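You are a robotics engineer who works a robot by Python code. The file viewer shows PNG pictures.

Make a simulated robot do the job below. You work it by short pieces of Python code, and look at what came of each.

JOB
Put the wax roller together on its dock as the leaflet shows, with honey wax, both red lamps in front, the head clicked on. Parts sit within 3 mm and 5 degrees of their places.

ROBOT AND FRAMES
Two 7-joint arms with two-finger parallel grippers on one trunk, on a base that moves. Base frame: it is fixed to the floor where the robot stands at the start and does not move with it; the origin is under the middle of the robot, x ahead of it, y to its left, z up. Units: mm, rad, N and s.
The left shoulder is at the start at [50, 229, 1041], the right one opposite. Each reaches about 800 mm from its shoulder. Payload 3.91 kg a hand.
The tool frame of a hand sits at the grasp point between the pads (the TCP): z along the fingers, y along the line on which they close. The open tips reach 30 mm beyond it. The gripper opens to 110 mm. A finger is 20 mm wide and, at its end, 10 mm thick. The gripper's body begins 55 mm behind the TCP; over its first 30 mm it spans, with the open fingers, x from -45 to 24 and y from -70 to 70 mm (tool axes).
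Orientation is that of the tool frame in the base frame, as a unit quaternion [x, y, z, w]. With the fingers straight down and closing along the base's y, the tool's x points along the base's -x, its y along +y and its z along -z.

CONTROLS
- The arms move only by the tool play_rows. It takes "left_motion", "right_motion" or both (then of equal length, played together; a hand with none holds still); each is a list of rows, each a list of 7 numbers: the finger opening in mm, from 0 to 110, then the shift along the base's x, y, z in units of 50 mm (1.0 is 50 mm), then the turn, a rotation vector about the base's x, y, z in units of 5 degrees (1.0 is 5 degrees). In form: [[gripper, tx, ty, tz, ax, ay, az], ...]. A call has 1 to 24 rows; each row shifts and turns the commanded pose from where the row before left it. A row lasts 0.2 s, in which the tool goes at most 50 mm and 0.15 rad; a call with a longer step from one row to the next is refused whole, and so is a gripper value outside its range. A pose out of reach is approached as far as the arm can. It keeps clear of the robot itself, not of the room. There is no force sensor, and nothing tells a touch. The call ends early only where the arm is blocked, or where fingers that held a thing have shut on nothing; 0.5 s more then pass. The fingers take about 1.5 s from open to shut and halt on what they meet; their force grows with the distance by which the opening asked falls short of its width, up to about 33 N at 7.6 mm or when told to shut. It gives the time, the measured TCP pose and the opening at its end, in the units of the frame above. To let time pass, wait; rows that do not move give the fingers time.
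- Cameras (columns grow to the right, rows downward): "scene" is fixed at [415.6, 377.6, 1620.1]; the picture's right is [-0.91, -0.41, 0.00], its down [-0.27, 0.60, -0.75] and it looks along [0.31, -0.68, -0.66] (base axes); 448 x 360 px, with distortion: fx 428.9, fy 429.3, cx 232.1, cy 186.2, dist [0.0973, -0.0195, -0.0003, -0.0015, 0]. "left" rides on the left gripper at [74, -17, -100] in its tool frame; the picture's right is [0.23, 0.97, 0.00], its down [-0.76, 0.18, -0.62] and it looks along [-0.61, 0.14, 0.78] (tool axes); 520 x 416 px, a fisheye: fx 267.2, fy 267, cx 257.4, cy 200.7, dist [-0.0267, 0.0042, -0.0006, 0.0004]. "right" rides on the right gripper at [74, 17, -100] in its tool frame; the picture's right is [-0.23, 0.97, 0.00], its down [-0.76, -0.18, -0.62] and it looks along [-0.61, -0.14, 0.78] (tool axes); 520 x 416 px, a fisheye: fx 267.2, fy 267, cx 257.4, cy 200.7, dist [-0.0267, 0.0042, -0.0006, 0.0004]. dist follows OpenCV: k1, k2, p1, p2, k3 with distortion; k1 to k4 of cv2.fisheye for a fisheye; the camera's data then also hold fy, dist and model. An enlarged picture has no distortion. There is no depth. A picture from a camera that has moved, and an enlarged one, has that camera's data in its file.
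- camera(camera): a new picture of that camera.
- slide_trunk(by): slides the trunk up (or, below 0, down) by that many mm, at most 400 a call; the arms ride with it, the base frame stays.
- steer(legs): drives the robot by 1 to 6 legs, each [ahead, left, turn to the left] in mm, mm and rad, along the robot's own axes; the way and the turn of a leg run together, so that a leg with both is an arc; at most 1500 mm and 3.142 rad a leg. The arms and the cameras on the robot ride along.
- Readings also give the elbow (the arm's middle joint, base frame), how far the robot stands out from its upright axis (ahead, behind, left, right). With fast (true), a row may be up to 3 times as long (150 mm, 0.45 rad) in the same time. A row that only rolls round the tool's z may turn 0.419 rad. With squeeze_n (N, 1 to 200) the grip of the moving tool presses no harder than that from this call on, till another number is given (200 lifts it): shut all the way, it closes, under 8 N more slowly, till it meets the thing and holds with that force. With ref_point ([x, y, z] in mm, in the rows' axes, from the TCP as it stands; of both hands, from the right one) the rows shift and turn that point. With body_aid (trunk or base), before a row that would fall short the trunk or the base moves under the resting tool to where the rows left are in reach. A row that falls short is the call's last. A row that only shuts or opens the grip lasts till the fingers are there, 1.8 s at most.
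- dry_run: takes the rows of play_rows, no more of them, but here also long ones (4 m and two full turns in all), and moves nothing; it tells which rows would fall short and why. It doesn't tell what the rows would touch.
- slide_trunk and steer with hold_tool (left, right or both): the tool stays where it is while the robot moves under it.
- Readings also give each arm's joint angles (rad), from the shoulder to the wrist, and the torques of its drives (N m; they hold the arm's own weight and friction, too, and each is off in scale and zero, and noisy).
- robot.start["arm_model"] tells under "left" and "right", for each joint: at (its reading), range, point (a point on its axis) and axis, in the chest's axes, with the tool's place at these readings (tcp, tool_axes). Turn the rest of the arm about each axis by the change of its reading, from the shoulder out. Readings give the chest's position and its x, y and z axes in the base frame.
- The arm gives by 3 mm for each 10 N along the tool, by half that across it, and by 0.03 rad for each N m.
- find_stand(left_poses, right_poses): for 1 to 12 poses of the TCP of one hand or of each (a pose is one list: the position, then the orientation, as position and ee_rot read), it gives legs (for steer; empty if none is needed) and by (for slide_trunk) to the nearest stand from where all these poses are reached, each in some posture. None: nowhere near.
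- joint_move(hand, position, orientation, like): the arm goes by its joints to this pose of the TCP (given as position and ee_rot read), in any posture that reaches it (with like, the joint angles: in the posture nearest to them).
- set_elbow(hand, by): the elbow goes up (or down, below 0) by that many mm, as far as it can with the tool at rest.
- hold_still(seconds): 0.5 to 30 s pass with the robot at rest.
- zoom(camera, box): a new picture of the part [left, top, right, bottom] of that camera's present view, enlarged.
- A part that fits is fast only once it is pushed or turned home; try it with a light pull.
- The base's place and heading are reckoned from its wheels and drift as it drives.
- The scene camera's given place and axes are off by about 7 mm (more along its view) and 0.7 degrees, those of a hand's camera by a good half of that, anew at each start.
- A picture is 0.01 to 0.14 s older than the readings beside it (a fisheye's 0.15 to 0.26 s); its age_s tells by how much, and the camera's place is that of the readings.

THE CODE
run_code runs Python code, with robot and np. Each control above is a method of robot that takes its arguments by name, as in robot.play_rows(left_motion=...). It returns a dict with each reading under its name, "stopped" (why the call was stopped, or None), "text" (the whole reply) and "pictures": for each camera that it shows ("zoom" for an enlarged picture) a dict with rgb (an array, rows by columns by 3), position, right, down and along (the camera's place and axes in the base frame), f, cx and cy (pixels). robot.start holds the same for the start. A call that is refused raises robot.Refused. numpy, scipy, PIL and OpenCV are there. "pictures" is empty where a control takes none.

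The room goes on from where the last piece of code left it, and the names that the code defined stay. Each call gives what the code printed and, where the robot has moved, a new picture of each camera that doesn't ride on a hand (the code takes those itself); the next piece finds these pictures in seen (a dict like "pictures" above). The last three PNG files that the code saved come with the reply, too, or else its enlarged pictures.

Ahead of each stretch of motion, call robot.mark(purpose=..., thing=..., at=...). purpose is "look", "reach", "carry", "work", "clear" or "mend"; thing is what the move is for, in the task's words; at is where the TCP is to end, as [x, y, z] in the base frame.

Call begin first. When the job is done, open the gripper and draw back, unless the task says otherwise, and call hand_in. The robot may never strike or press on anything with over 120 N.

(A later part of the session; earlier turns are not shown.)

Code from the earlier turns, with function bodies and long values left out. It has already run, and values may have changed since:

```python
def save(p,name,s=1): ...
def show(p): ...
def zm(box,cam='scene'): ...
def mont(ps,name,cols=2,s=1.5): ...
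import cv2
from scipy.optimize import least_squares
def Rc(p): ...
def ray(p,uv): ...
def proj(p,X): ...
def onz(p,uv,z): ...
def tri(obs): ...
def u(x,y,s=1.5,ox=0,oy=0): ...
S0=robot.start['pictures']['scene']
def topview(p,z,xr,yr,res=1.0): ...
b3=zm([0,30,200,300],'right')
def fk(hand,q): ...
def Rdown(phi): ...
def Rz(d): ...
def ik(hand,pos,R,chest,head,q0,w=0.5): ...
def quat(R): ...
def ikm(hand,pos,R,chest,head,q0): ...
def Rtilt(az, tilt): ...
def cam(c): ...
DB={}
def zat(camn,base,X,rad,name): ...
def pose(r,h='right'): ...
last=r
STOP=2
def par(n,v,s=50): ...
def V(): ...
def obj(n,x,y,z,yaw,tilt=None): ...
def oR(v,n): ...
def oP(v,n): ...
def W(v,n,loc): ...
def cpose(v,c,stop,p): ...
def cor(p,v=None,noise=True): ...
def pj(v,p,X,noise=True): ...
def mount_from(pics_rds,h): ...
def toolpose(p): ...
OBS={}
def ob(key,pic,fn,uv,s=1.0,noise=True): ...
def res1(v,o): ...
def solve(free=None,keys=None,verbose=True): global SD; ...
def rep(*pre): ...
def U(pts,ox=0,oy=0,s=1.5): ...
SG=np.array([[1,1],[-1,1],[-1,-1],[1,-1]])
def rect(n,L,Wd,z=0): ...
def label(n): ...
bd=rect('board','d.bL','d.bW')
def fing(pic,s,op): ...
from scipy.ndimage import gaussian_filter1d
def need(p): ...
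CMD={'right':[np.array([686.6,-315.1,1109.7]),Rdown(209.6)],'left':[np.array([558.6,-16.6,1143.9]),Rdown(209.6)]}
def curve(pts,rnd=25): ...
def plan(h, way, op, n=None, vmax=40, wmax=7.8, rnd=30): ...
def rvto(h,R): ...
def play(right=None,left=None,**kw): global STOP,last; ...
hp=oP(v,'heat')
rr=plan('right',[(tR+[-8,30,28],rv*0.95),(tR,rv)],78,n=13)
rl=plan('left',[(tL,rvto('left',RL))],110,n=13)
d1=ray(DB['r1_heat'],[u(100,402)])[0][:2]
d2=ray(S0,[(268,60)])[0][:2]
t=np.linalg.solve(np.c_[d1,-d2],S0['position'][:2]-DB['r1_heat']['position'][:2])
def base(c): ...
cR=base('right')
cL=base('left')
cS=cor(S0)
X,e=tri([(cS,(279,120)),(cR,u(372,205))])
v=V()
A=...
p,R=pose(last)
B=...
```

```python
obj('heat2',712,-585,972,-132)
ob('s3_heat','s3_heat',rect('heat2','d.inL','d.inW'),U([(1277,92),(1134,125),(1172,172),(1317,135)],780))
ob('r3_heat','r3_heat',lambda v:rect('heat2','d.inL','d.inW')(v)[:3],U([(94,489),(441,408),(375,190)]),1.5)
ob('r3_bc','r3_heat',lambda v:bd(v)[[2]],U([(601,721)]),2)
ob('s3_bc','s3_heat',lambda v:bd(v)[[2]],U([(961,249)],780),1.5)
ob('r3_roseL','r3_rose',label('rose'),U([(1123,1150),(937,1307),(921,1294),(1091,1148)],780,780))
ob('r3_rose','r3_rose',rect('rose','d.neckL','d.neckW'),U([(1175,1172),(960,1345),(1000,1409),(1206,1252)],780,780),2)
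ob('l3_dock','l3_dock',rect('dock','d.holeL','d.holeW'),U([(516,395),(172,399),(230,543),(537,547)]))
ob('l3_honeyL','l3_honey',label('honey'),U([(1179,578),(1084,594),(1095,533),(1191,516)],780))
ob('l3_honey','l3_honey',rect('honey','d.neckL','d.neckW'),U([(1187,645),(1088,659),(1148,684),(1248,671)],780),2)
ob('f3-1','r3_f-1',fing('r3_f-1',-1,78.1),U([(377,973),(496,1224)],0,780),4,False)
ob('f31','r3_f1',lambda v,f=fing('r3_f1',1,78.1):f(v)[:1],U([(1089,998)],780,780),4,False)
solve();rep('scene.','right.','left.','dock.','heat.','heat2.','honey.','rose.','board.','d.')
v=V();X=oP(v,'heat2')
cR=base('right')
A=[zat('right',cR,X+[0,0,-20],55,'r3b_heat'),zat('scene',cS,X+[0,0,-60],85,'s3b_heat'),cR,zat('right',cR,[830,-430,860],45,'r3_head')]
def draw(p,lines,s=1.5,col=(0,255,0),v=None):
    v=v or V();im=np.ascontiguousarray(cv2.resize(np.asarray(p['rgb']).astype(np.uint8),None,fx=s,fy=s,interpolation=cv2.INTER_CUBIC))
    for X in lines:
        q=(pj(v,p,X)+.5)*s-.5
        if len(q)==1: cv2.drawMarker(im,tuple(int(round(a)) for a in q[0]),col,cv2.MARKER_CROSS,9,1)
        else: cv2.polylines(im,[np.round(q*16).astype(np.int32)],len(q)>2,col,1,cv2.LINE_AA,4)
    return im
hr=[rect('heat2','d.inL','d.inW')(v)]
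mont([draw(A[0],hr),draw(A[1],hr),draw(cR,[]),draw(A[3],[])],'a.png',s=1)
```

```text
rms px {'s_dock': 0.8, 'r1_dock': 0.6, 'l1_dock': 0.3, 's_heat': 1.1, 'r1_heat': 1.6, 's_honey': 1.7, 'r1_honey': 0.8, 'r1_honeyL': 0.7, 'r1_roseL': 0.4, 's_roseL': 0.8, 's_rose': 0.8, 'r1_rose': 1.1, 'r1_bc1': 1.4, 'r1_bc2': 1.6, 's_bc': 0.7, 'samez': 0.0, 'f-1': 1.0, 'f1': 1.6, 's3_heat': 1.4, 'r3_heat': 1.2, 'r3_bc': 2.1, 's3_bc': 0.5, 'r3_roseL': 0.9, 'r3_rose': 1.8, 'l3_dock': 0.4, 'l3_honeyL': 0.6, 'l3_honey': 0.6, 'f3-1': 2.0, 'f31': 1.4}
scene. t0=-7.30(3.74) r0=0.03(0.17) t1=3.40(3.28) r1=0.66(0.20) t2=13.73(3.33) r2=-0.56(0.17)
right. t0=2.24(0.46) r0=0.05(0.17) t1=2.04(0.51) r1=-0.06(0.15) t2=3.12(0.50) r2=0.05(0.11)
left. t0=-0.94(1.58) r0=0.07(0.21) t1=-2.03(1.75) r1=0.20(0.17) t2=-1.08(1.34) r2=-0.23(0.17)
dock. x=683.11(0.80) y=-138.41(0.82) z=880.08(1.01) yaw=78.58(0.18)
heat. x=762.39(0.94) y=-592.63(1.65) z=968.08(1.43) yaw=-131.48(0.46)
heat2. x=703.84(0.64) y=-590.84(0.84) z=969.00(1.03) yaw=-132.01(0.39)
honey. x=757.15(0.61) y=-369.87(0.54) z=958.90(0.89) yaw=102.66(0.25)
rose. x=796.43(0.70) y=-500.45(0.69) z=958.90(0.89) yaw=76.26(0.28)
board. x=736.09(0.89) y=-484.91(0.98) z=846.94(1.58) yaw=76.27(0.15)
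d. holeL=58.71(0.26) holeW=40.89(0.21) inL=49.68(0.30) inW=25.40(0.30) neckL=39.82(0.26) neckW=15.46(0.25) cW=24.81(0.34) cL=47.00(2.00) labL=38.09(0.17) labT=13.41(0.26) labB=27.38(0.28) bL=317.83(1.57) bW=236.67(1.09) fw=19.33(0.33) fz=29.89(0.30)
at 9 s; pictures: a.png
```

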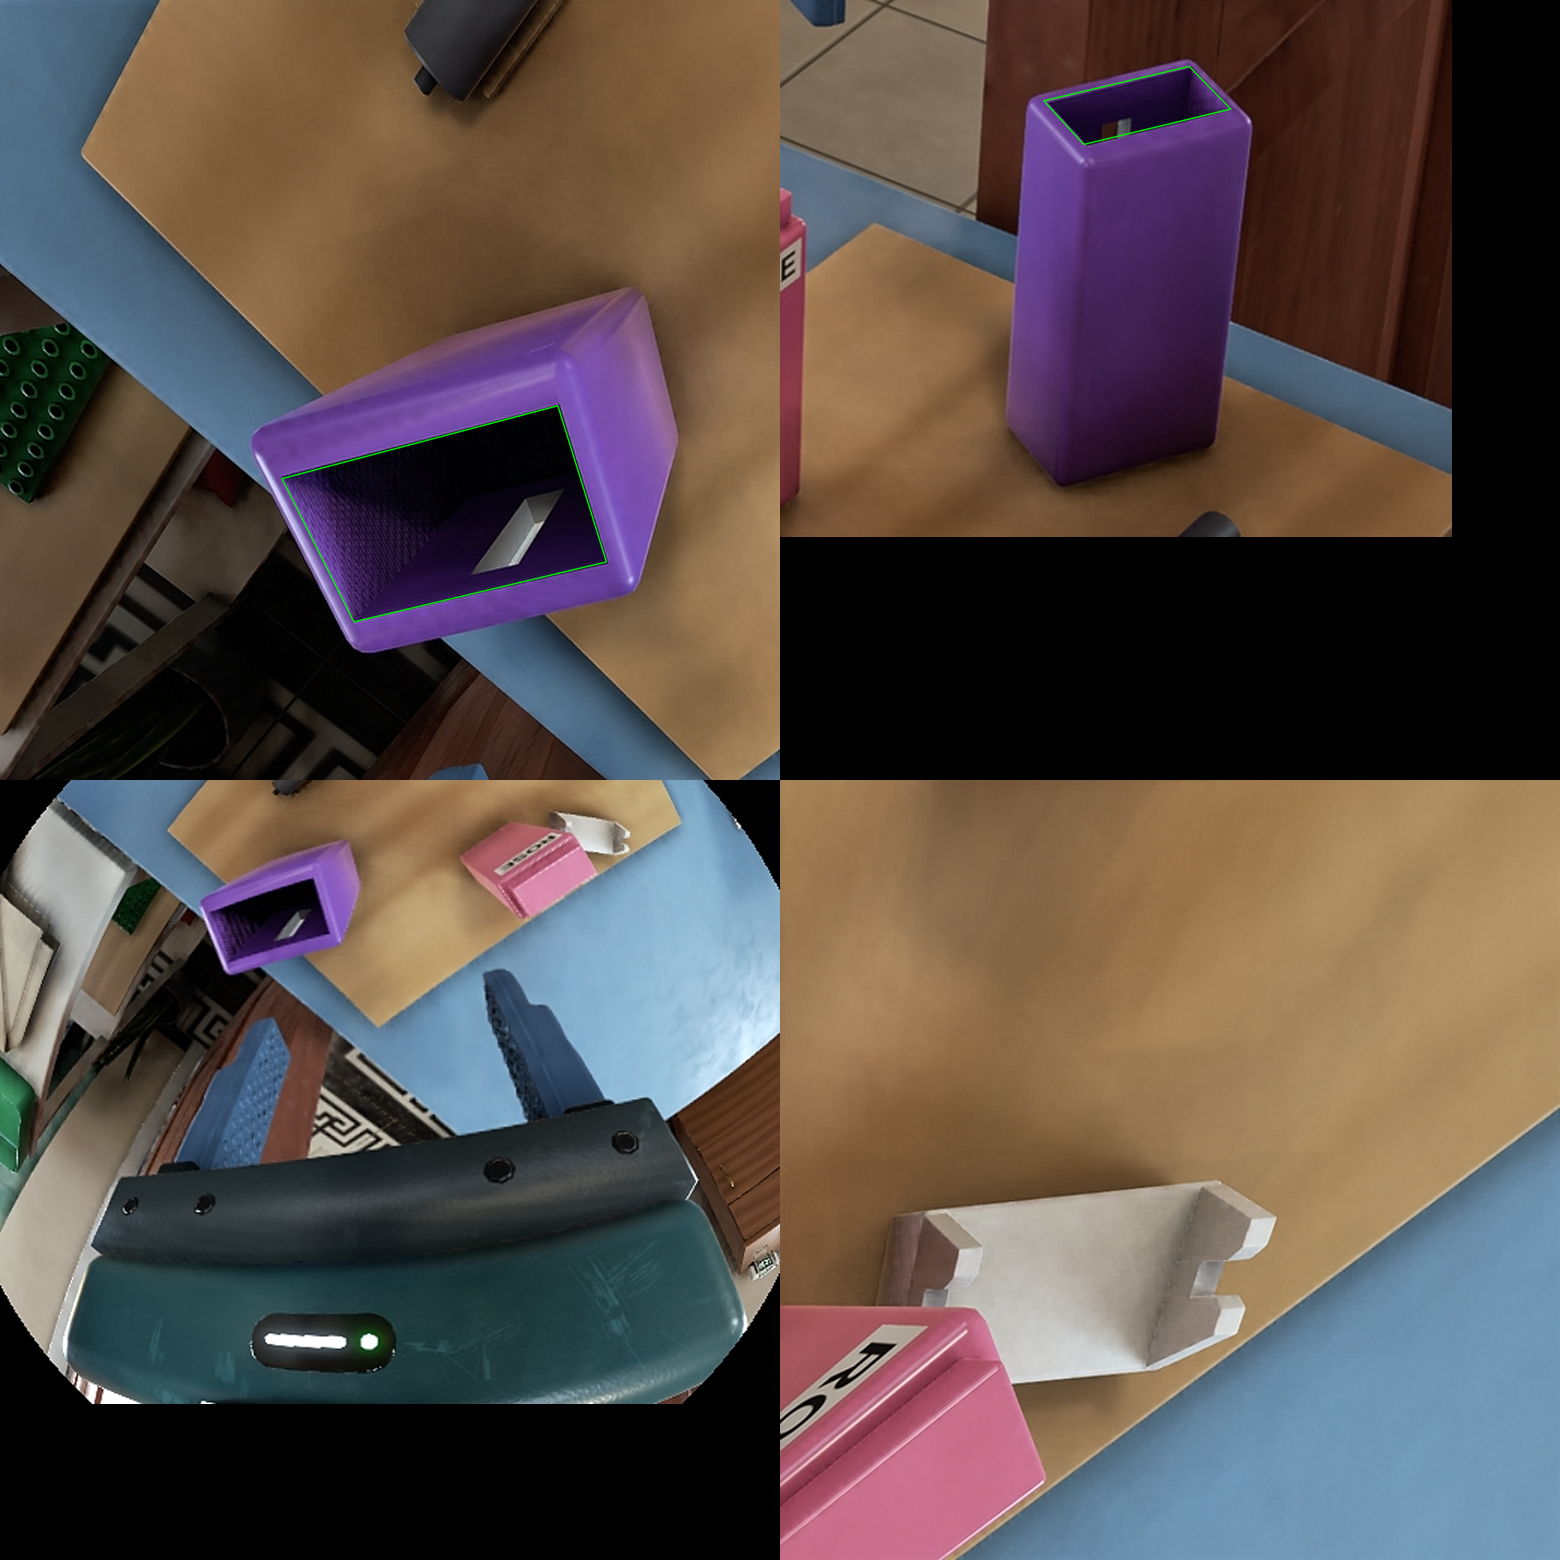

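```python
rep('right1','right3','left1','left3')
for c in ('scene','right','left'): par(c+'.f',0,0.5)
def pj(v,p,X,noise=True):
    pos,R=cpose(v,p['cam'],p['stop'] if noise else None,p);c=(np.array(X,float).reshape(-1,3)-pos)@R.T
    return c[:,:2]/c[:,2:]*p['f']*(1+v[p['cam']+'.f']/100)+[p['cx'],p['cy']]
def cor(p,v=None,noise=True):
    v=v or V();pos,R=cpose(v,p['cam'],p['stop'] if noise else None,p)
    q=dict(p);q['position']=pos;q['right'],q['down'],q['along']=R;k=1+v[p['cam']+'.f']/100;q['f']=p['f']*k
    if 'fy' in q: q['fy']=p['fy']*k
    return q
solve();rep('scene.','right.','left.','dock.','heat2.','honey.','rose.','board.','d.','right1','right3','left1','left3')
```

```text
right1 .t0=-0.78(0.59) .r0=0.00(0.07) .t1=-0.50(0.55) .r1=-0.03(0.08) .t2=0.15(0.52) .r2=-0.12(0.09)
right3 .t0=0.17(0.54) .r0=0.02(0.08) .t1=0.22(0.55) .r1=-0.00(0.08) .t2=-1.08(0.69) .r2=0.08(0.09)
left1 .t0=-0.05(0.57) .r0=-0.07(0.08) .t1=0.50(0.61) .r1=-0.00(0.08) .t2=0.18(0.59) .r2=-0.02(0.08)
left3 .t0=0.02(0.56) .r0=0.07(0.08) .t1=-0.60(0.63) .r1=0.01(0.07) .t2=-0.23(0.60) .r2=0.01(0.08)
rms px {'s_dock': 0.8, 'r1_dock': 0.6, 'l1_dock': 0.3, 's_heat': 1.1, 'r1_heat': 1.6, 's_honey': 1.7, 'r1_honey': 0.8, 'r1_honeyL': 0.7, 'r1_roseL': 0.4, 's_roseL': 0.8, 's_rose': 0.8, 'r1_rose': 1.1, 'r1_bc1': 1.4, 'r1_bc2': 1.6, 's_bc': 0.7, 'samez': 0.0, 'f-1': 1.0, 'f1': 1.6, 's3_heat': 1.4, 'r3_heat': 1.2, 'r3_bc': 2.1, 's3_bc': 0.5, 'r3_roseL': 0.9, 'r3_rose': 1.8, 'l3_dock': 0.4, 'l3_honeyL': 0.6, 'l3_honey': 0.6, 'f3-1': 2.0, 'f31': 1.4}
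scene. t0=-7.59(3.79) r0=0.05(0.18) t1=3.74(3.32) r1=0.68(0.21) t2=10.46(5.44) r2=-0.56(0.18) f=0.35(0.47)
right. t0=2.23(0.46) r0=0.04(0.17) t1=2.02(0.51) r1=-0.05(0.15) t2=3.18(0.75) r2=0.05(0.11) f=-0.04(0.37)
left. t0=-0.94(1.58) r0=0.06(0.21) t1=-2.00(1.77) r1=0.20(0.18) t2=-1.11(1.64) r2=-0.23(0.17) f=-0.01(0.42)
dock. x=683.11(0.82) y=-138.43(0.85) z=880.13(1.05) yaw=78.58(0.18)
heat2. x=703.84(0.64) y=-590.78(0.84) z=969.08(1.04) yaw=-132.01(0.39)
honey. x=757.12(0.61) y=-369.90(0.55) z=958.99(0.90) yaw=102.65(0.25)
rose. x=796.38(0.70) y=-500.44(0.69) z=958.98(0.90) yaw=76.26(0.29)
board. x=736.05(0.89) y=-484.86(0.98) z=847.13(1.61) yaw=76.27(0.15)
d. holeL=58.71(0.26) holeW=40.89(0.21) inL=49.65(0.30) inW=25.38(0.30) neckL=39.81(0.26) neckW=15.46(0.25) cW=24.80(0.34) cL=47.00(2.00) labL=38.08(0.17) labT=13.40(0.26) labB=27.37(0.28) bL=317.66(1.59) bW=236.57(1.12) fw=19.33(0.33) fz=29.89(0.30)
right1 .t0=-0.81(0.60) .r0=-0.00(0.08) .t1=-0.50(0.55) .r1=-0.03(0.08) .t2=0.16(0.54) .r2=-0.12(0.09)
right3 .t0=0.18(0.54) .r0=0.02(0.08) .t1=0.20(0.56) .r1=-0.00(0.08) .t2=-1.09(0.70) .r2=0.08(0.09)
left1 .t0=-0.05(0.57) .r0=-0.07(0.08) .t1=0.49(0.61) .r1=-0.00(0.08) .t2=0.18(0.59) .r2=-0.02(0.08)
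left3 .t0=0.01(0.57) .r0=0.07(0.08) .t1=-0.58(0.63) .r1=0.01(0.07) .t2=-0.22(0.60) .r2=0.01(0.08)
at 9 s; pictures: none, as the robot has not moved
```

```python
CMD['right'][0]=CMD['right'][0]+[1.0,0.5,0.5]
v=V();hp=oP(v,'heat2');g=hp+[0,0,-5]
rv=rvto('right',Rdown(138.0))
rr=plan('right',[(hp+[0,0,56],rv),(g,rv)],78,vmax=24,rnd=22);print(len(rr))
print(robot.dry_run(right_motion=rr)['text'])
robot.mark(purpose='reach',thing='purple heater',at=g.tolist())
r=play(right=rr)
cR=base('right');print(toolpose(DB[f'right_full{STOP}'])[0])
A=[zat('right',cR,hp+[0,0,-15],42,'r4_heat'),zat('scene',cS,hp+[0,0,-50],85,'s4_heat')]
hr=[rect('heat2','d.inL','d.inW')(v)]
mont([draw(A[0],hr),draw(A[1],hr)],'a.png',s=1)
```

```text
7
every row is in reach
stop 4 t 11.0 stopped: None ["right joints allow a turn about the tool's z of: [5.236, -0.698]"]
right [ 703.8 -591.5  962.9] err [-0.04 -0.72 -1.18] rot err [ 0.08  0.21 -0.09] open 78.2 
  q [-0.993, 0.998, 1.299, 1.812, -1.817, 1.859, -2.218] tau [-0.15, 7.43, 5.5, 2.06, -0.09, -0.04, -0.04] elbow [415.5, -627.5, 1073.8] chest [234.8, -156.8, 1162.4]
[ 703.94 -590.74  963.16]
at 11 s; pictures: scene, a.png
```

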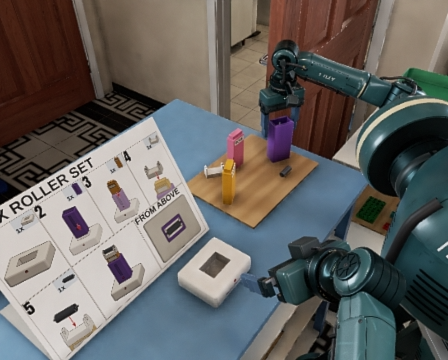

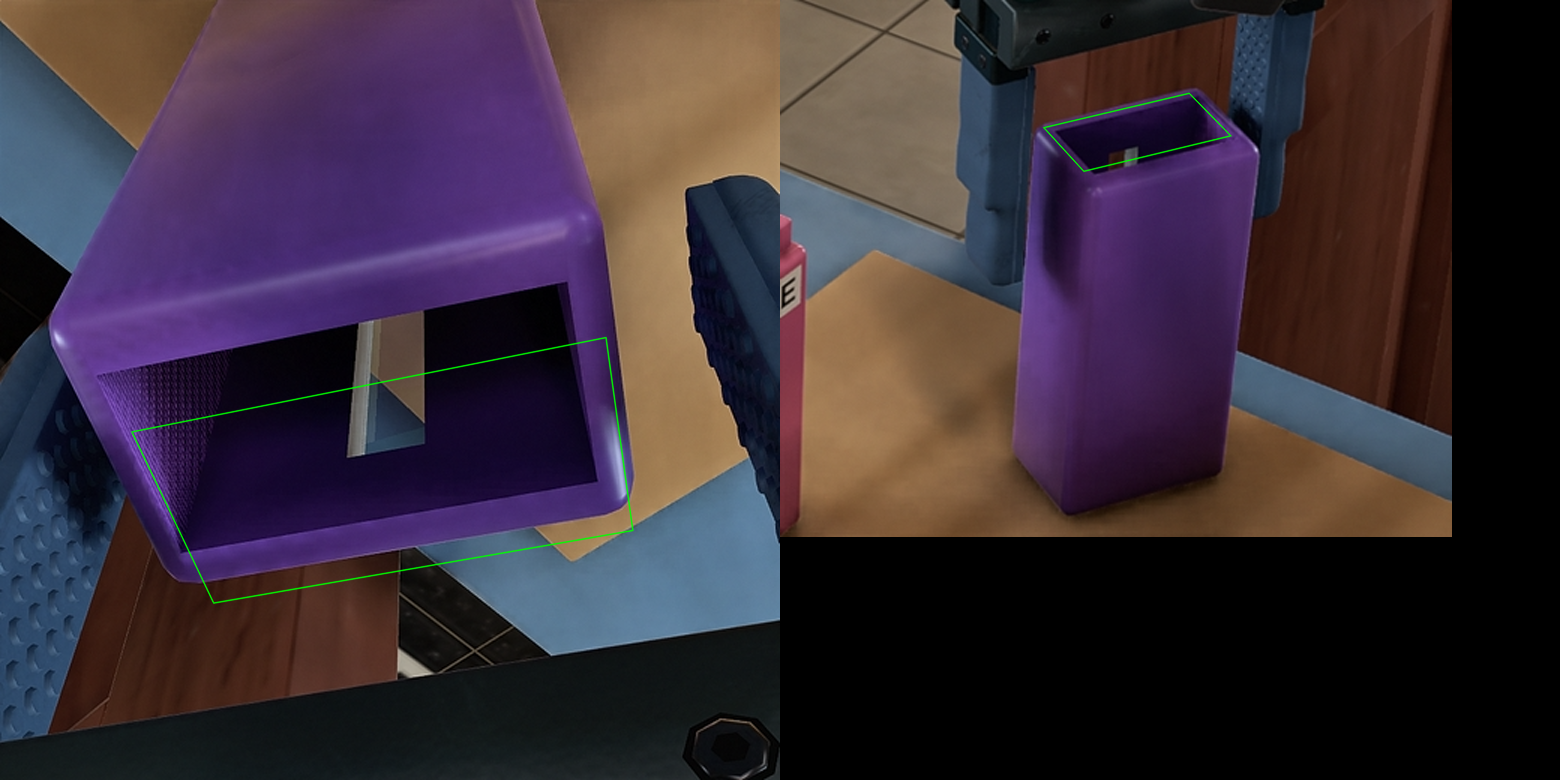

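```python
obj('heat3',698,-590,969,-132)
ob('r4_heat','r4_heat',rect('heat3','d.inL','d.inW'),U([(182,552),(597,481),(567,283),(97,376)]),1.5)
ob('r4_bc','r4_heat',lambda v:bd(v)[[2]],U([(572,562)]),2)
ob('s4_heat','s4_heat',rect('heat3','d.inL','d.inW'),U([(1198,94),(1053,128),(1093,173),(1239,137)],780),1.5)
for k in ('s3_heat','r3_heat'): del OBS[k]
solve();rep('right.','heat3.','dock.','d.')
def edge(p,fn,i,j,rng=6,t0=0.12,t1=0.88,n=25,v=None,pol=0,chan=None):
    v=v or V();X=fn(v);a,b=pj(v,p,X[[i,j]]);d=(b-a)/np.linalg.norm(b-a);nn=np.array([-d[1],d[0]])
    im=np.asarray(p['rgb']).astype(np.float32);H,Wd=im.shape[:2]
    ss=np.arange(-rng,rng+.01,.25);out=[]
    for t in np.linspace(t0,t1,n):
        c=a+(b-a)*t
        if not(rng<c[0]<Wd-rng and rng<c[1]<H-rng): continue
        G=(c+ss[:,None,None]*nn+np.arange(-2,3)[None,:,None]*d).astype(np.float32)
        pr=cv2.remap(im,G[...,0],G[...,1],cv2.INTER_LINEAR).mean(1)
        g=gaussian_filter1d(pr,3.5,axis=0,order=1)
        g=np.linalg.norm(g,axis=1) if chan is None else np.abs(g@np.array(chan,float))
        k=np.argmax(g)
        if 0<k<len(ss)-1: out.append((t,ss[k]))
    if len(out)<6: return None
    o=np.array(out);r=least_squares(lambda x:x[0]+x[1]*(o[:,0]-.5)-o[:,1],[np.median(o[:,1]),0],loss='cauchy',f_scale=.4)
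    good=np.abs(r.fun)<.8
    if good.sum()<max(5,.5*len(o)): return None
    ts=[o[good,0].min(),o[good,0].max()]
    return np.array([a+(b-a)*t+nn*(r.x[0]+r.x[1]*(t-.5)) for t in ts])
def res1(v,o):
    kind,p,fn,uv,s,noise=o
    if kind=='pt': return (pj(v,p,fn(v),noise)-uv).ravel()/s
    if kind=='fn': return np.atleast_1d(fn(v))/s
    a,b=pj(v,p,fn(v),noise);d=(b-a)/np.linalg.norm(b-a);return ((uv-a)@np.array([-d[1],d[0]]))/s
def obl(key,pic,fn,pairs,s=1.0,**kw):
    p=DB[pic];need(p);ok=[]
    for i,j in pairs:
        e=edge(p,fn,i,j,**kw);k=f'{key}_{i}{j}';OBS.pop(k,None)
        if e is not None: OBS[k]=('ln',p,(lambda v,i=i,j=j:fn(v)[[i,j]]),e,s,True)
        else: print('no edge',k)
R4=[(0,1),(1,2),(2,3),(3,0)]
obl('s4h','s4_heat',rect('heat3','d.inL','d.inW'),R4,rng=3);obl('r4h','r4_heat',rect('heat3','d.inL','d.inW'),R4,rng=4)
solve(verbose=False);rep('right.','heat3.','dock.','d.')
v=V();hr=[rect('heat3','d.inL','d.inW')(v)]
mont([draw(DB['r4_heat'],hr),draw(DB['s4_heat'],hr)],'a.png',s=1)
```

```text
rms px {'s_dock': 0.8, 'r1_dock': 0.5, 'l1_dock': 0.3, 's_heat': 0.5, 'r1_heat': 1.5, 's_honey': 1.9, 'r1_honey': 0.7, 'r1_honeyL': 0.7, 'r1_roseL': 0.3, 's_roseL': 0.8, 's_rose': 0.4, 'r1_rose': 1.1, 'r1_bc1': 0.8, 'r1_bc2': 0.9, 's_bc': 0.8, 'samez': 0.0, 'f-1': 1.0, 'f1': 1.4, 'r3_bc': 1.7, 's3_bc': 0.1, 'r3_roseL': 0.6, 'r3_rose': 1.4, 'l3_dock': 0.3, 'l3_honeyL': 0.4, 'l3_honey': 0.6, 'f3-1': 1.9, 'f31': 1.5, 'r4_heat': 0.7, 'r4_bc': 0.7, 's4_heat': 1.1}
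right. t0=2.27(0.42) r0=-0.08(0.17) t1=1.75(0.51) r1=-0.07(0.14) t2=3.24(0.75) r2=0.12(0.10) f=-0.15(0.37)
heat3. x=698.42(0.67) y=-589.58(0.95) z=969.30(0.99) yaw=-132.58(0.32)
dock. x=683.80(0.84) y=-138.07(0.86) z=880.06(1.04) yaw=78.42(0.17)
d. holeL=58.96(0.27) holeW=41.04(0.21) inL=48.72(0.36) inW=24.68(0.30) neckL=39.56(0.26) neckW=15.43(0.25) cW=24.46(0.34) cL=47.00(2.00) labL=37.86(0.17) labT=13.52(0.26) labB=27.48(0.28) bL=317.29(1.42) bW=237.55(1.13) fw=19.33(0.33) fz=29.87(0.30)
right. t0=2.33(0.42) r0=-0.11(0.17) t1=1.66(0.50) r1=-0.09(0.14) t2=3.25(0.75) r2=0.11(0.10) f=-0.17(0.37)
heat3. x=698.40(0.64) y=-589.63(0.90) z=969.27(0.91) yaw=-132.52(0.23)
dock. x=683.88(0.83) y=-138.08(0.85) z=880.03(1.03) yaw=78.42(0.17)
d. holeL=58.96(0.27) holeW=41.05(0.21) inL=48.71(0.32) inW=24.88(0.22) neckL=39.57(0.26) neckW=15.43(0.25) cW=24.45(0.34) cL=47.00(2.00) labL=37.87(0.17) labT=13.53(0.26) labB=27.47(0.28) bL=317.41(1.40) bW=237.63(1.12) fw=19.34(0.33) fz=29.86(0.30)
at 11 s; pictures: a.png
```

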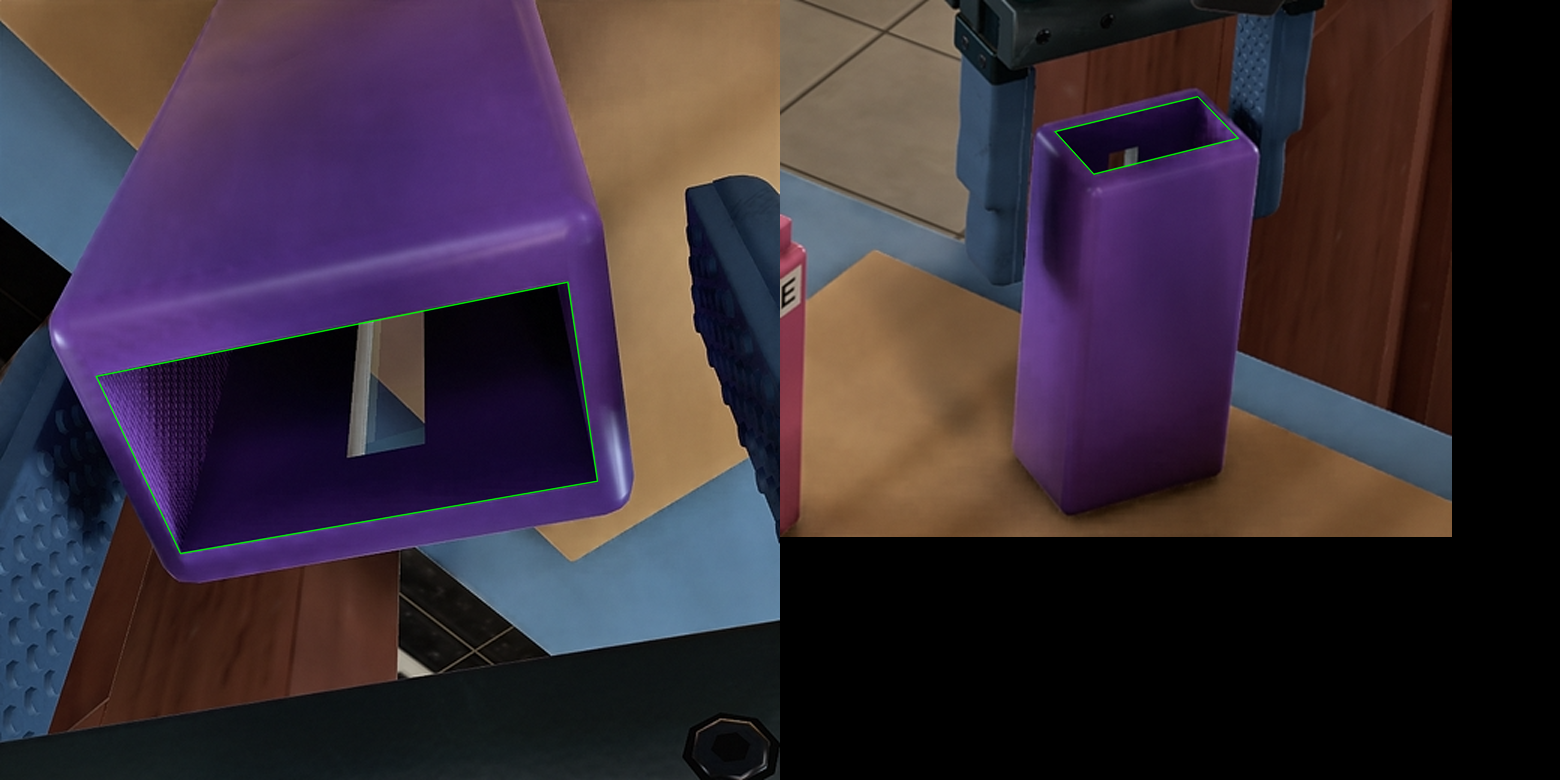

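```python
def truetool(p,v=None):
    v=v or V();tp,tR=toolpose(p);a,Ra=cpose(v,'right',None,p);b,Rb=cpose(v,'right',p['stop'],p)
    D=Rb.T@Ra;return b+D@(tp-a),D@tR
tp,tR_=truetool(DB['r4_heat']);d=oP(v,'heat3')-tp;print(tp,d);d[2]=0
g=CMD['right'][0]+d
robot.mark(purpose='reach',thing='purple heater',at=g.tolist())
r=play(right=[[68,*(d/50),0,0,-0.1],[0,0,0,0,0,0,0]])
cR=base('right');hp=oP(v,'heat3')
A=[zat('right',cR,hp+[0,0,-15],42,'r5_heat'),zat('right',cR,hp+[0,0,-70],70,'r5_heatb'),zat('scene',cS,hp+[0,0,-50],85,'s5_heat'),zat('left',cL,hp+[0,0,-50],85,'l5_heat')]
DB['l5_heat']['stop']=STOP
par('d.hL',57,2);par('d.hW',38.5,2);par('d.hH',124,5)
def box(n,L,Wd,z0,z1):
    g=lambda v,a:(v[a] if isinstance(a,str) else a)
    return lambda v: W(v,n,np.r_[np.c_[SG*[g(v,L)/2,g(v,Wd)/2],np.full(4,-g(v,z0))],np.c_[SG*[g(v,L)/2,g(v,Wd)/2],np.full(4,-g(v,z1))]])
def wire(B): return [B[:4],B[4:]]+[B[[i,i+4]] for i in range(4)]
v=V();hr=[rect('heat3','d.inL','d.inW')(v)]+wire(box('heat3','d.hL','d.hW',0,'d.hH')(v))
mont([draw(a,hr) for a in A],'a.png',s=1)
```

```text
[ 704.77 -592.13  965.21] [-6.37  2.5   4.06]
stop 5 t 12.1 stopped: None ["right joints allow a turn about the tool's z of: [5.236, -0.698]"]
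right [ 697.1 -589.9  963.9] err [-0.37 -1.63 -0.18] rot err [ 0.04  0.11 -0.06] open 57.4 
  q [-0.995, 0.981, 1.306, 1.838, -1.817, 1.868, -2.203] tau [-0.55, 6.98, 5.49, 2.21, -0.07, 0.04, -0.02] elbow [410.3, -628.0, 1071.7] chest [234.9, -156.7, 1162.4]
at 12 s; pictures: scene, a.png
```

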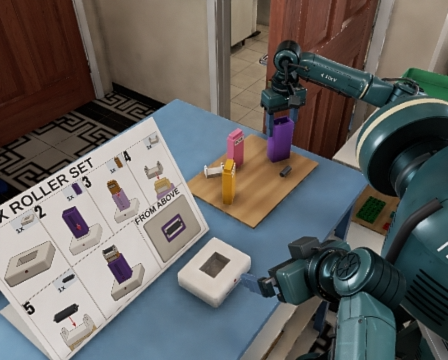

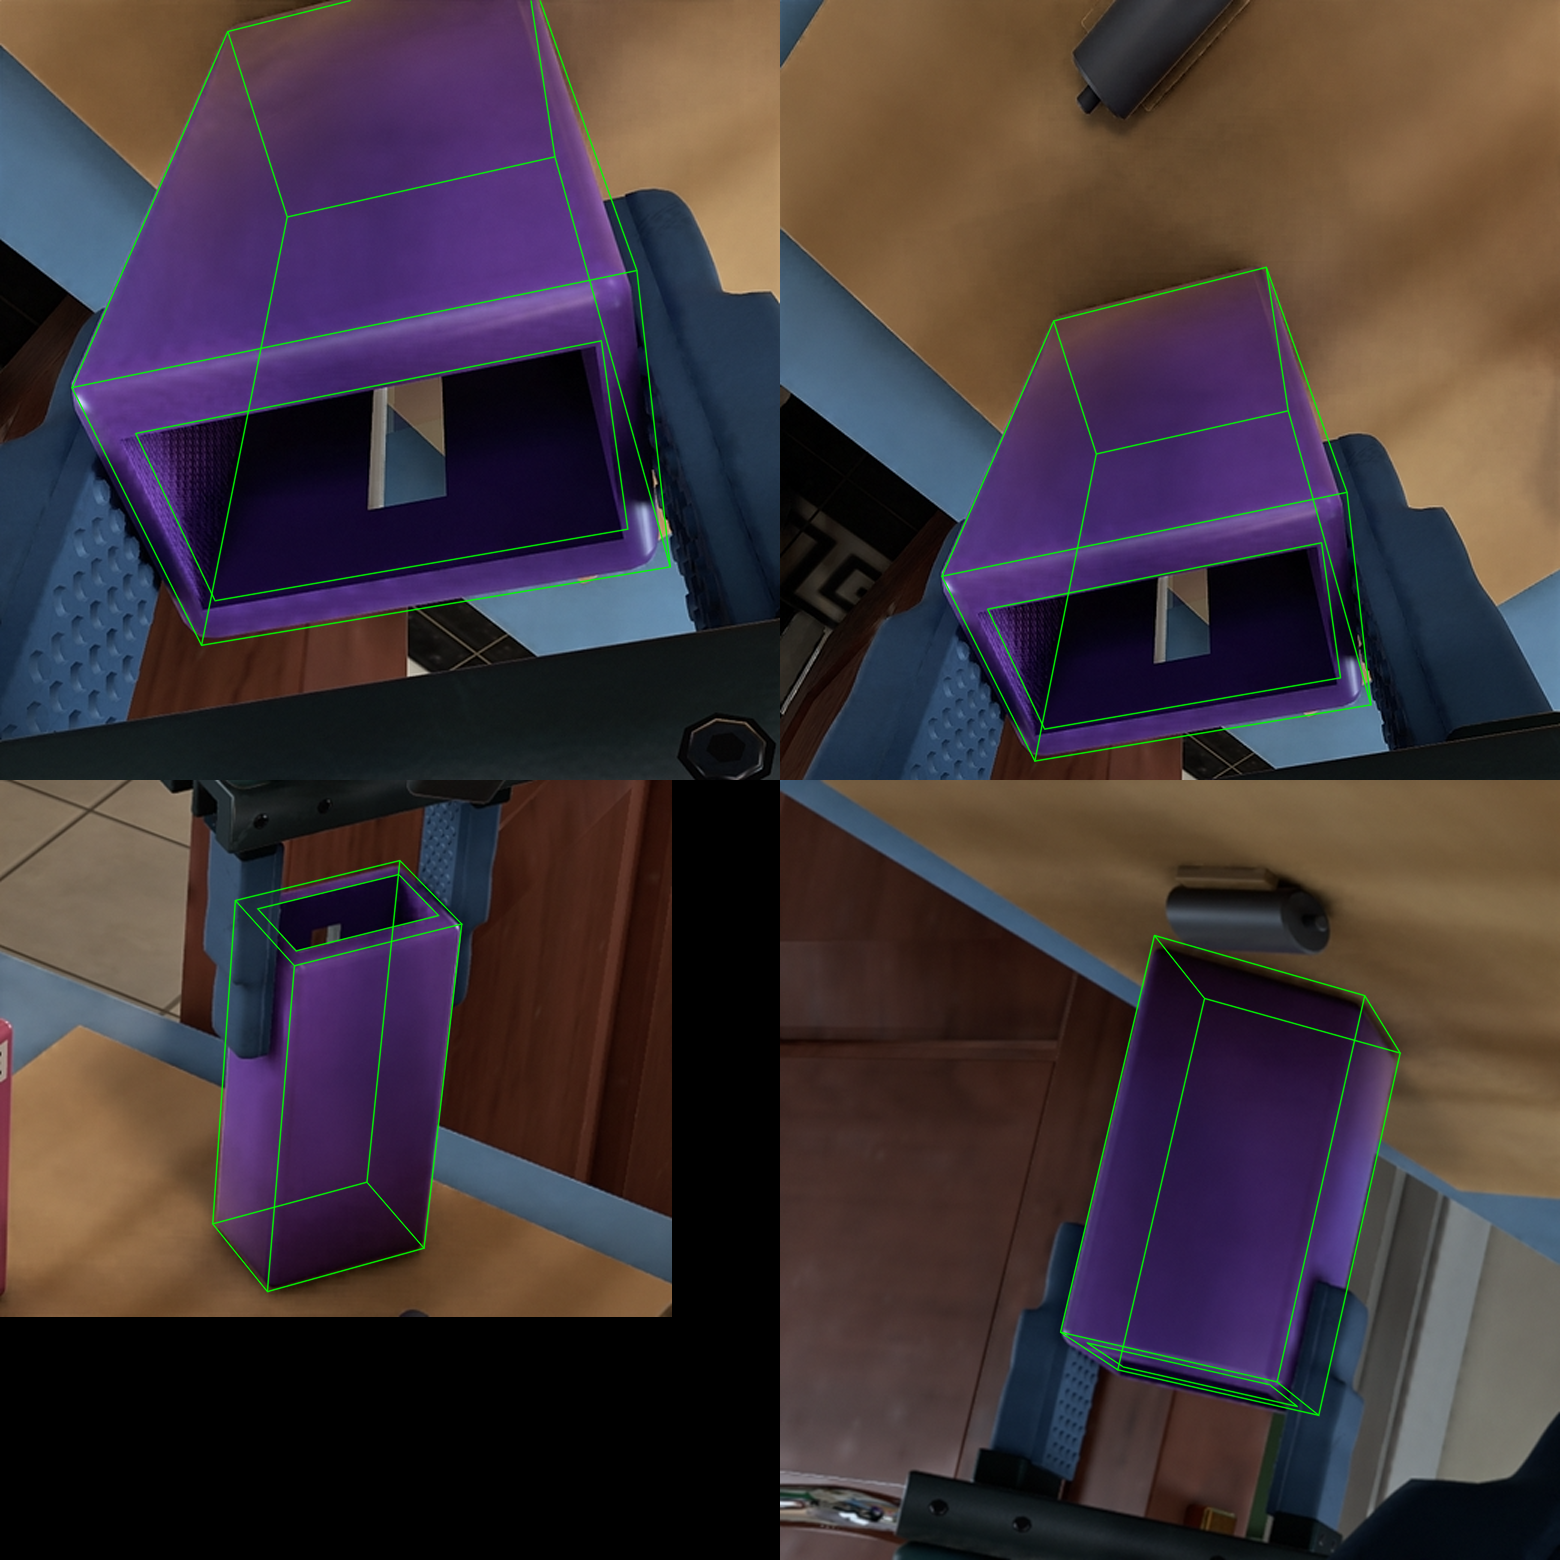

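```python
v=V();dk=oP(v,'dock');p0=CMD['right'][0].copy()
yaw=-149.1;Z=np.array([0,0,1.])
hov=np.array([dk[0],dk[1],1005.])
rr=plan('right',[(p0+[0,0,62],0*Z),([660,-380,1030],yaw*.5*Z),(hov+[0,0,22],yaw*Z),(hov,yaw*Z)],0,vmax=42,wmax=8.45,rnd=35);print(len(rr),np.abs(np.array(rr)).max(0))
t=robot.dry_run(right_motion=rr)['text'];print(t)
if t.startswith('every') and len(rr)<=24:
    robot.mark(purpose='carry',thing='purple heater into the dock',at=(hov+[0,0,-28]).tolist())
    r=play(right=rr)
    cR=base('right');cL=base('left')
    A=[zat('right',cR,hov+[0,0,-10],42,'r6_top'),zat('right',cR,dk+[10,0,10],50,'r6_bot'),zat('scene',cS,dk+[0,0,55],75,'s6'),zat('left',cL,dk+[0,0,55],85,'l6')]
    mont(A,'a.png')
    B=[zat('scene',cS,dk+[0,0,10],40,'s6b'),zat('left',cL,dk+[0,0,10],45,'l6b')]
    mont(B,'b.png')
```

```text
21 [0.   0.08 0.53 0.64 0.   0.   1.64]
every row is in reach
stop 6 t 16.8 stopped: None ["right joints allow a turn about the tool's z of: [1.396, -4.712]"]
right [ 682.6 -138.2 1005.2] err [-1.28 -0.12  0.2 ] rot err [-0.11  0.01  0.01] open 57.4 
  q [-0.916, 2.339, 0.89, 2.046, -1.241, 1.234, 1.751] tau [10.65, 1.69, 5.37, -0.98, -0.17, 0.05, -0.05] elbow [657.8, -420.1, 1286.0] chest [234.9, -156.8, 1162.0]
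at 17 s; pictures: scene, a.png, b.png
```

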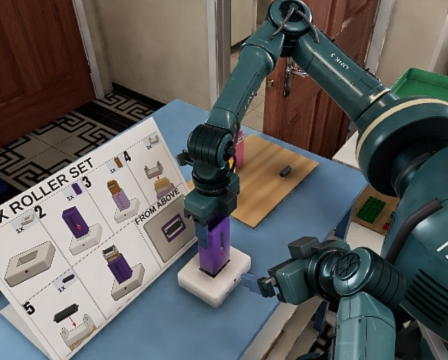

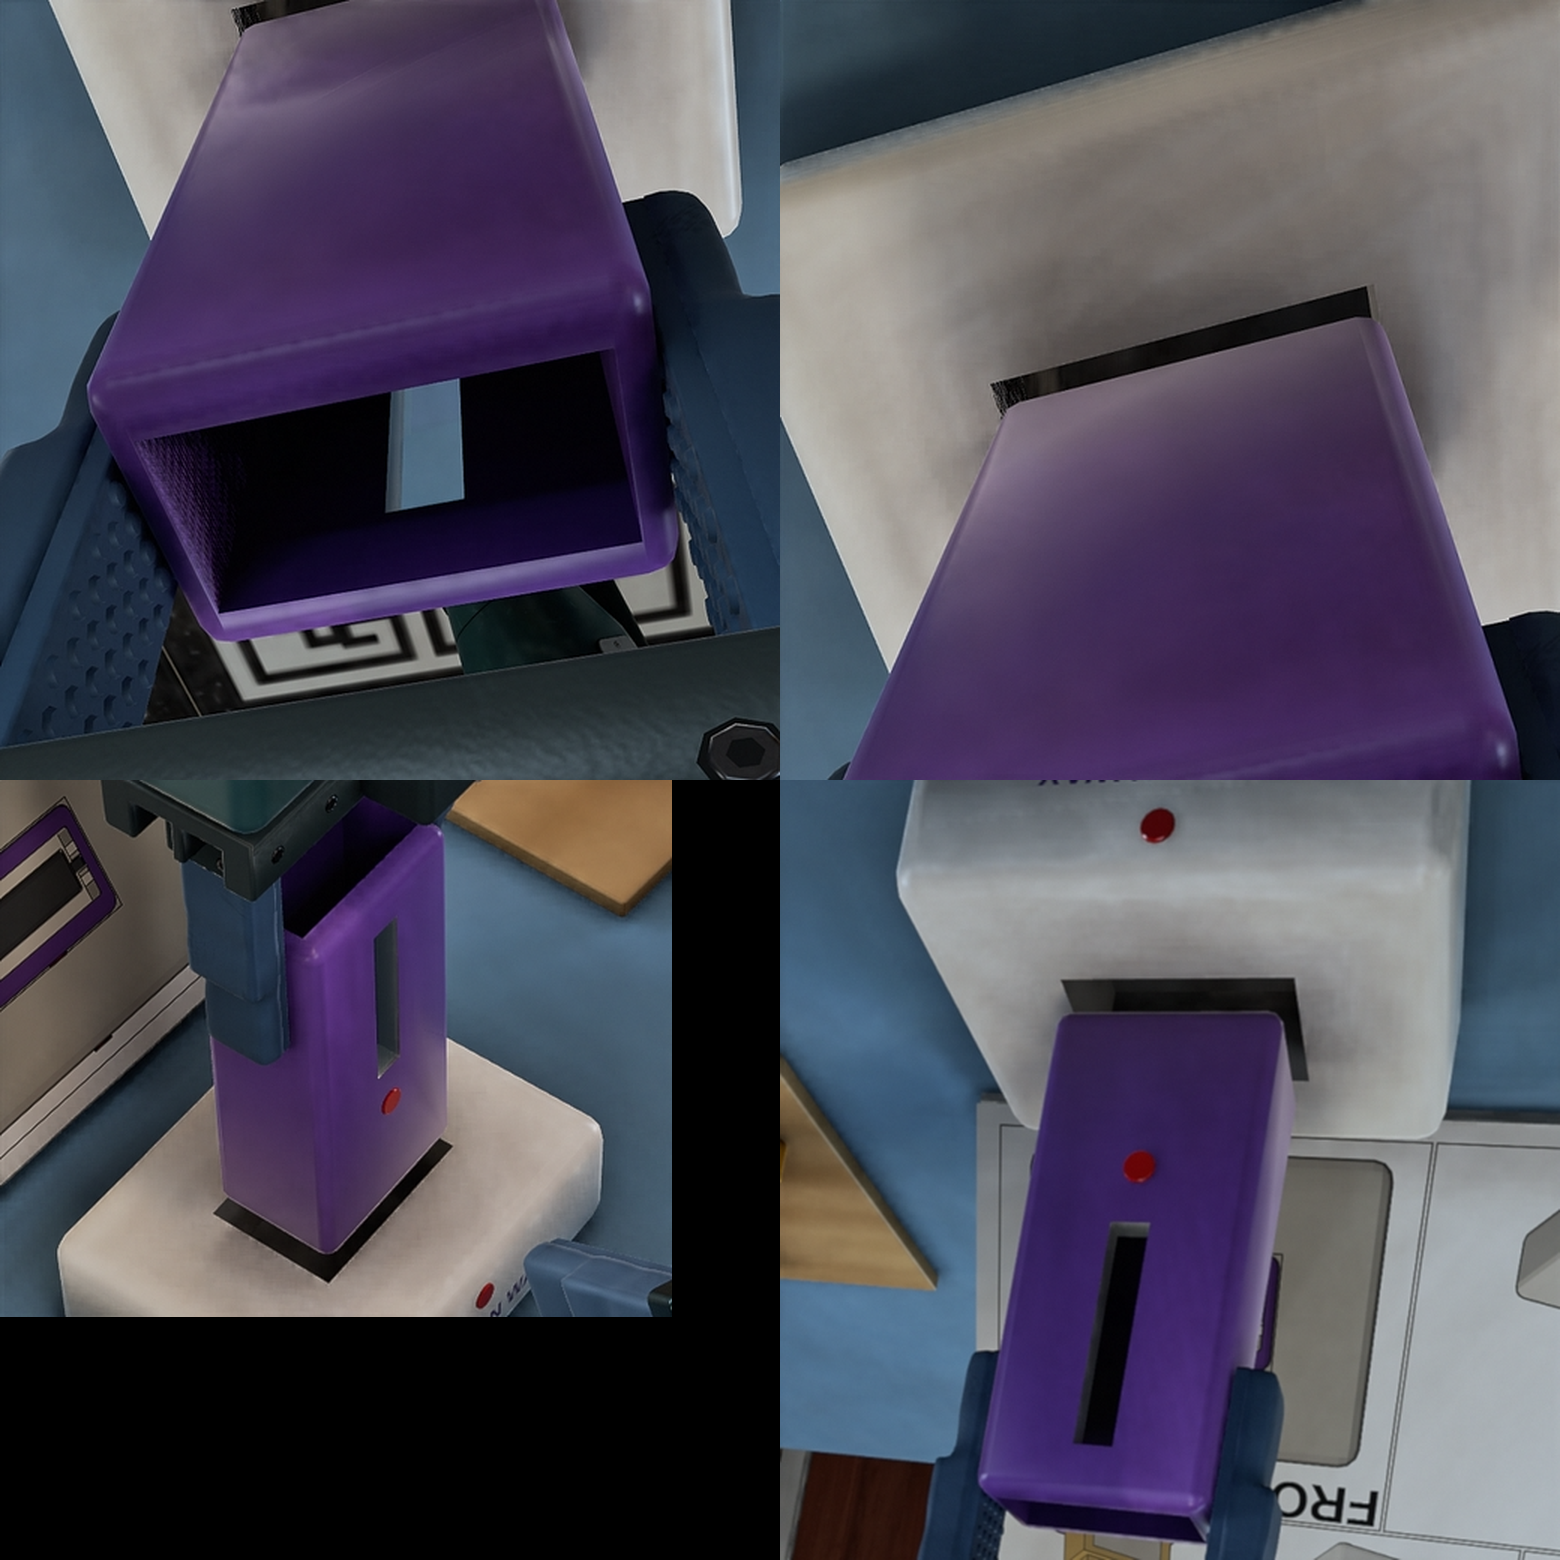

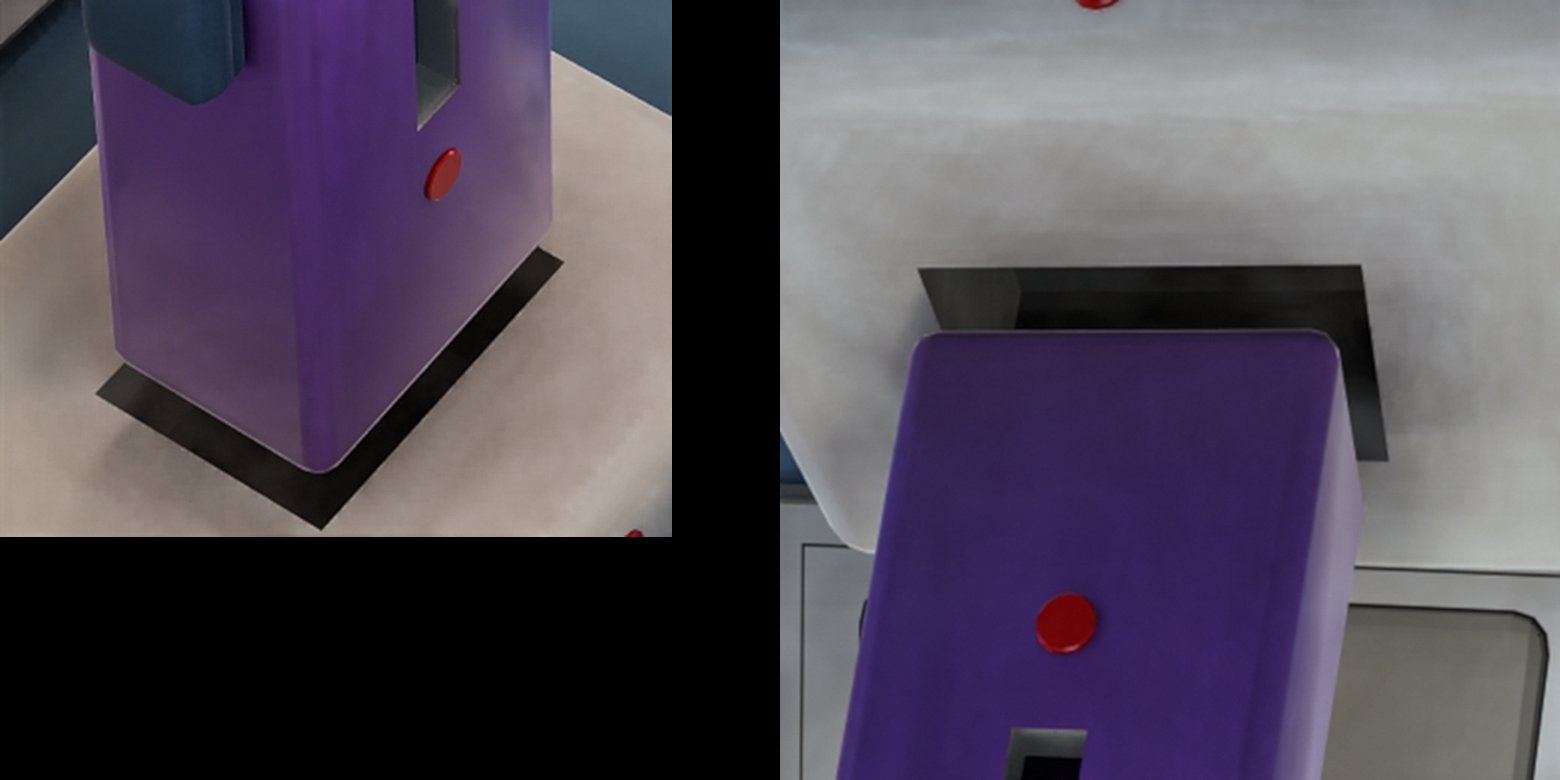

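```python
gv=lambda v,a:(v[a] if isinstance(a,str) else (a(v) if callable(a) else a))
def sil(pic,n,L,Wd,z0,z1,r,i,j):
    C=cor(DB[pic])['position']
    def f(v):
        rr=gv(v,r);h=np.array([gv(v,L)/2-rr,gv(v,Wd)/2-rr])
        B=W(v,n,np.r_[np.c_[SG*h,np.full(4,-gv(v,z0)-rr)],np.c_[SG*h,np.full(4,-gv(v,z1)+rr)]])
        a,b=B[i],B[j];nn=np.cross(b-a,a-C);nn/=np.linalg.norm(nn)
        if nn@((a+b)/2-B.mean(0))<0: nn=-nn
        return np.array([a+rr*nn,b+rr*nn])
    return f
def obsil(pic,spec,edges,**kw):
    for e in edges:
        k=dict(kw)
        if len(e)>2: k['t0'],k['t1']=e[2:]
        obl(f'{pic}_{spec[0]}_{e[0]}{e[1]}',pic,sil(pic,*spec,e[0],e[1]),[(0,1)],**k)
def drawobs(pic,s=1.5):
    p=DB[pic];v=V();im=draw(p,[o[2](v) for o in OBS.values() if o[1] is p and o[0]=='ln']+[x[None] for o in OBS.values() if o[1] is p and o[0]=='pt' for x in o[2](v)],s)
    for o in OBS.values():
        if o[1] is p:
            for q in (o[3]+.5)*s-.5: cv2.circle(im,(int(round(q[0])),int(round(q[1]))),3,(255,0,0),1)
    return im
def sub(fn,idx): return lambda v:fn(v)[idx]
def resid(pre):
    v=V();print({k:np.round(res1(v,o)*o[4],1).tolist() for k,o in OBS.items() if any(k.startswith(q) for q in pre)})
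hole=rect('dock','d.holeL','d.holeW')
obj('heat6',683.8,-138,1010,78.4,tilt=1);par('d.hr',3,1);par('d.hL',57.3,0.5);par('d.hW',39,1)
ob('r6_top','r6_top',rect('heat6','d.inL','d.inW'),U([(220,613),(641,541),(614,347),(137,440)]),1.5)
ob('r6_hole','r6_bot',sub(hole,[3,2]),U([(990,383),(1374,284)],780))
ob('s6b_hole','s6b',sub(hole,[0,1,3]),U([(322,529),(564,262),(95,394)]))
ob('l6b_hole','l6b',sub(hole,[0,1,3]),U([(1361,265),(918,268),(1389,461)],780))
solve(verbose=False);rep('heat6.','dock.')
HS=('heat6','d.hL','d.hW',0,'d.hH','d.hr')
for rng in (9,4):
    obsil('r6_bot',HS,[(6,7),(3,7,.45,.9),(2,6,.45,.9)],rng=rng)
    obsil('r6_top',HS,[(0,1)],rng=rng)
    obsil('s6b',HS,[(4,5),(4,7),(3,7,.65,.95),(1,5,.65,.95)],rng=rng)
    obsil('l6b',HS,[(4,5),(1,5,.6,.95),(4,7)],rng=rng)
    obsil('l6',HS,[(2,3)],rng=min(rng,4))
    solve(free=['heat6.','d.h'],verbose=False)
solve(verbose=False);rep('heat6.','dock.','d.','right.','right6');resid(['r6','s6','l6'])
mont([drawobs(k) for k in ('r6_top','r6_bot','s6b','l6b')],'a.png',s=1)
v=V();b=W(v,'heat6',[0,0,-v['d.hH']]);print('bottom in dock frame',(b-oP(v,'dock'))@oR(v,'dock'))
```

```text
heat6. x=684.24(0.78) y=-138.72(0.61) z=1012.51(1.06) yaw=78.14(0.47) rx=0.46(0.72) ry=0.16(0.66)
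dock. x=684.53(0.49) y=-138.79(0.55) z=880.09(0.90) yaw=78.41(0.14)
heat6. x=684.00(0.56) y=-138.51(0.56) z=1011.50(0.72) yaw=78.33(0.20) rx=-0.15(0.18) ry=0.49(0.15)
dock. x=684.62(0.48) y=-138.80(0.53) z=880.47(0.82) yaw=78.42(0.14)
d. holeL=59.04(0.19) holeW=41.09(0.17) inL=48.76(0.23) inW=25.02(0.18) neckL=39.46(0.24) neckW=15.41(0.25) cW=24.31(0.33) cL=47.00(2.00) labL=37.76(0.16) labT=13.53(0.26) labB=27.44(0.27) bL=317.22(1.28) bW=237.67(1.00) fw=19.34(0.33) fz=29.87(0.30) hL=57.38(0.27) hW=39.11(0.41) hH=124.35(0.55) hr=3.14(0.51)
right. t0=2.43(0.35) r0=-0.27(0.15) t1=1.25(0.45) r1=-0.14(0.11) t2=3.29(0.71) r2=0.12(0.09) f=-0.16(0.34)
right6 .t0=-0.13(0.50) .r0=-0.02(0.08) .t1=-0.07(0.50) .r1=-0.01(0.08) .t2=0.72(0.56) .r2=-0.01(0.08)
{'r6_top': [0.2, -1.6, -0.1, -0.8, -0.6, 0.7, 0.0, 0.6], 'r6_hole': [0.3, 0.3, -0.1, 0.2], 's6b_hole': [-0.5, 0.4, 0.1, -0.4, 0.3, -0.3], 'l6b_hole': [-0.2, -0.3, 0.1, -0.1, -0.5, -0.0], 'r6_bot_heat6_67_01': [0.1, 0.0], 'r6_bot_heat6_37_01': [-0.2, 0.7], 'r6_bot_heat6_26_01': [-0.6, 0.4], 'r6_top_heat6_01_01': [0.0, -0.1], 's6b_heat6_45_01': [0.2, 0.2], 's6b_heat6_47_01': [-0.0, -0.2], 's6b_heat6_37_01': [0.3, 0.4], 's6b_heat6_15_01': [0.2, 0.4], 'l6b_heat6_45_01': [-0.5, 0.2], 'l6b_heat6_15_01': [-0.3, -0.4], 'l6b_heat6_47_01': [-0.0, 0.2], 'l6_heat6_23_01': [-0.5, -0.3]}
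bottom in dock frame [-0.91  0.34  6.69]
at 17 s; pictures: a.png
```

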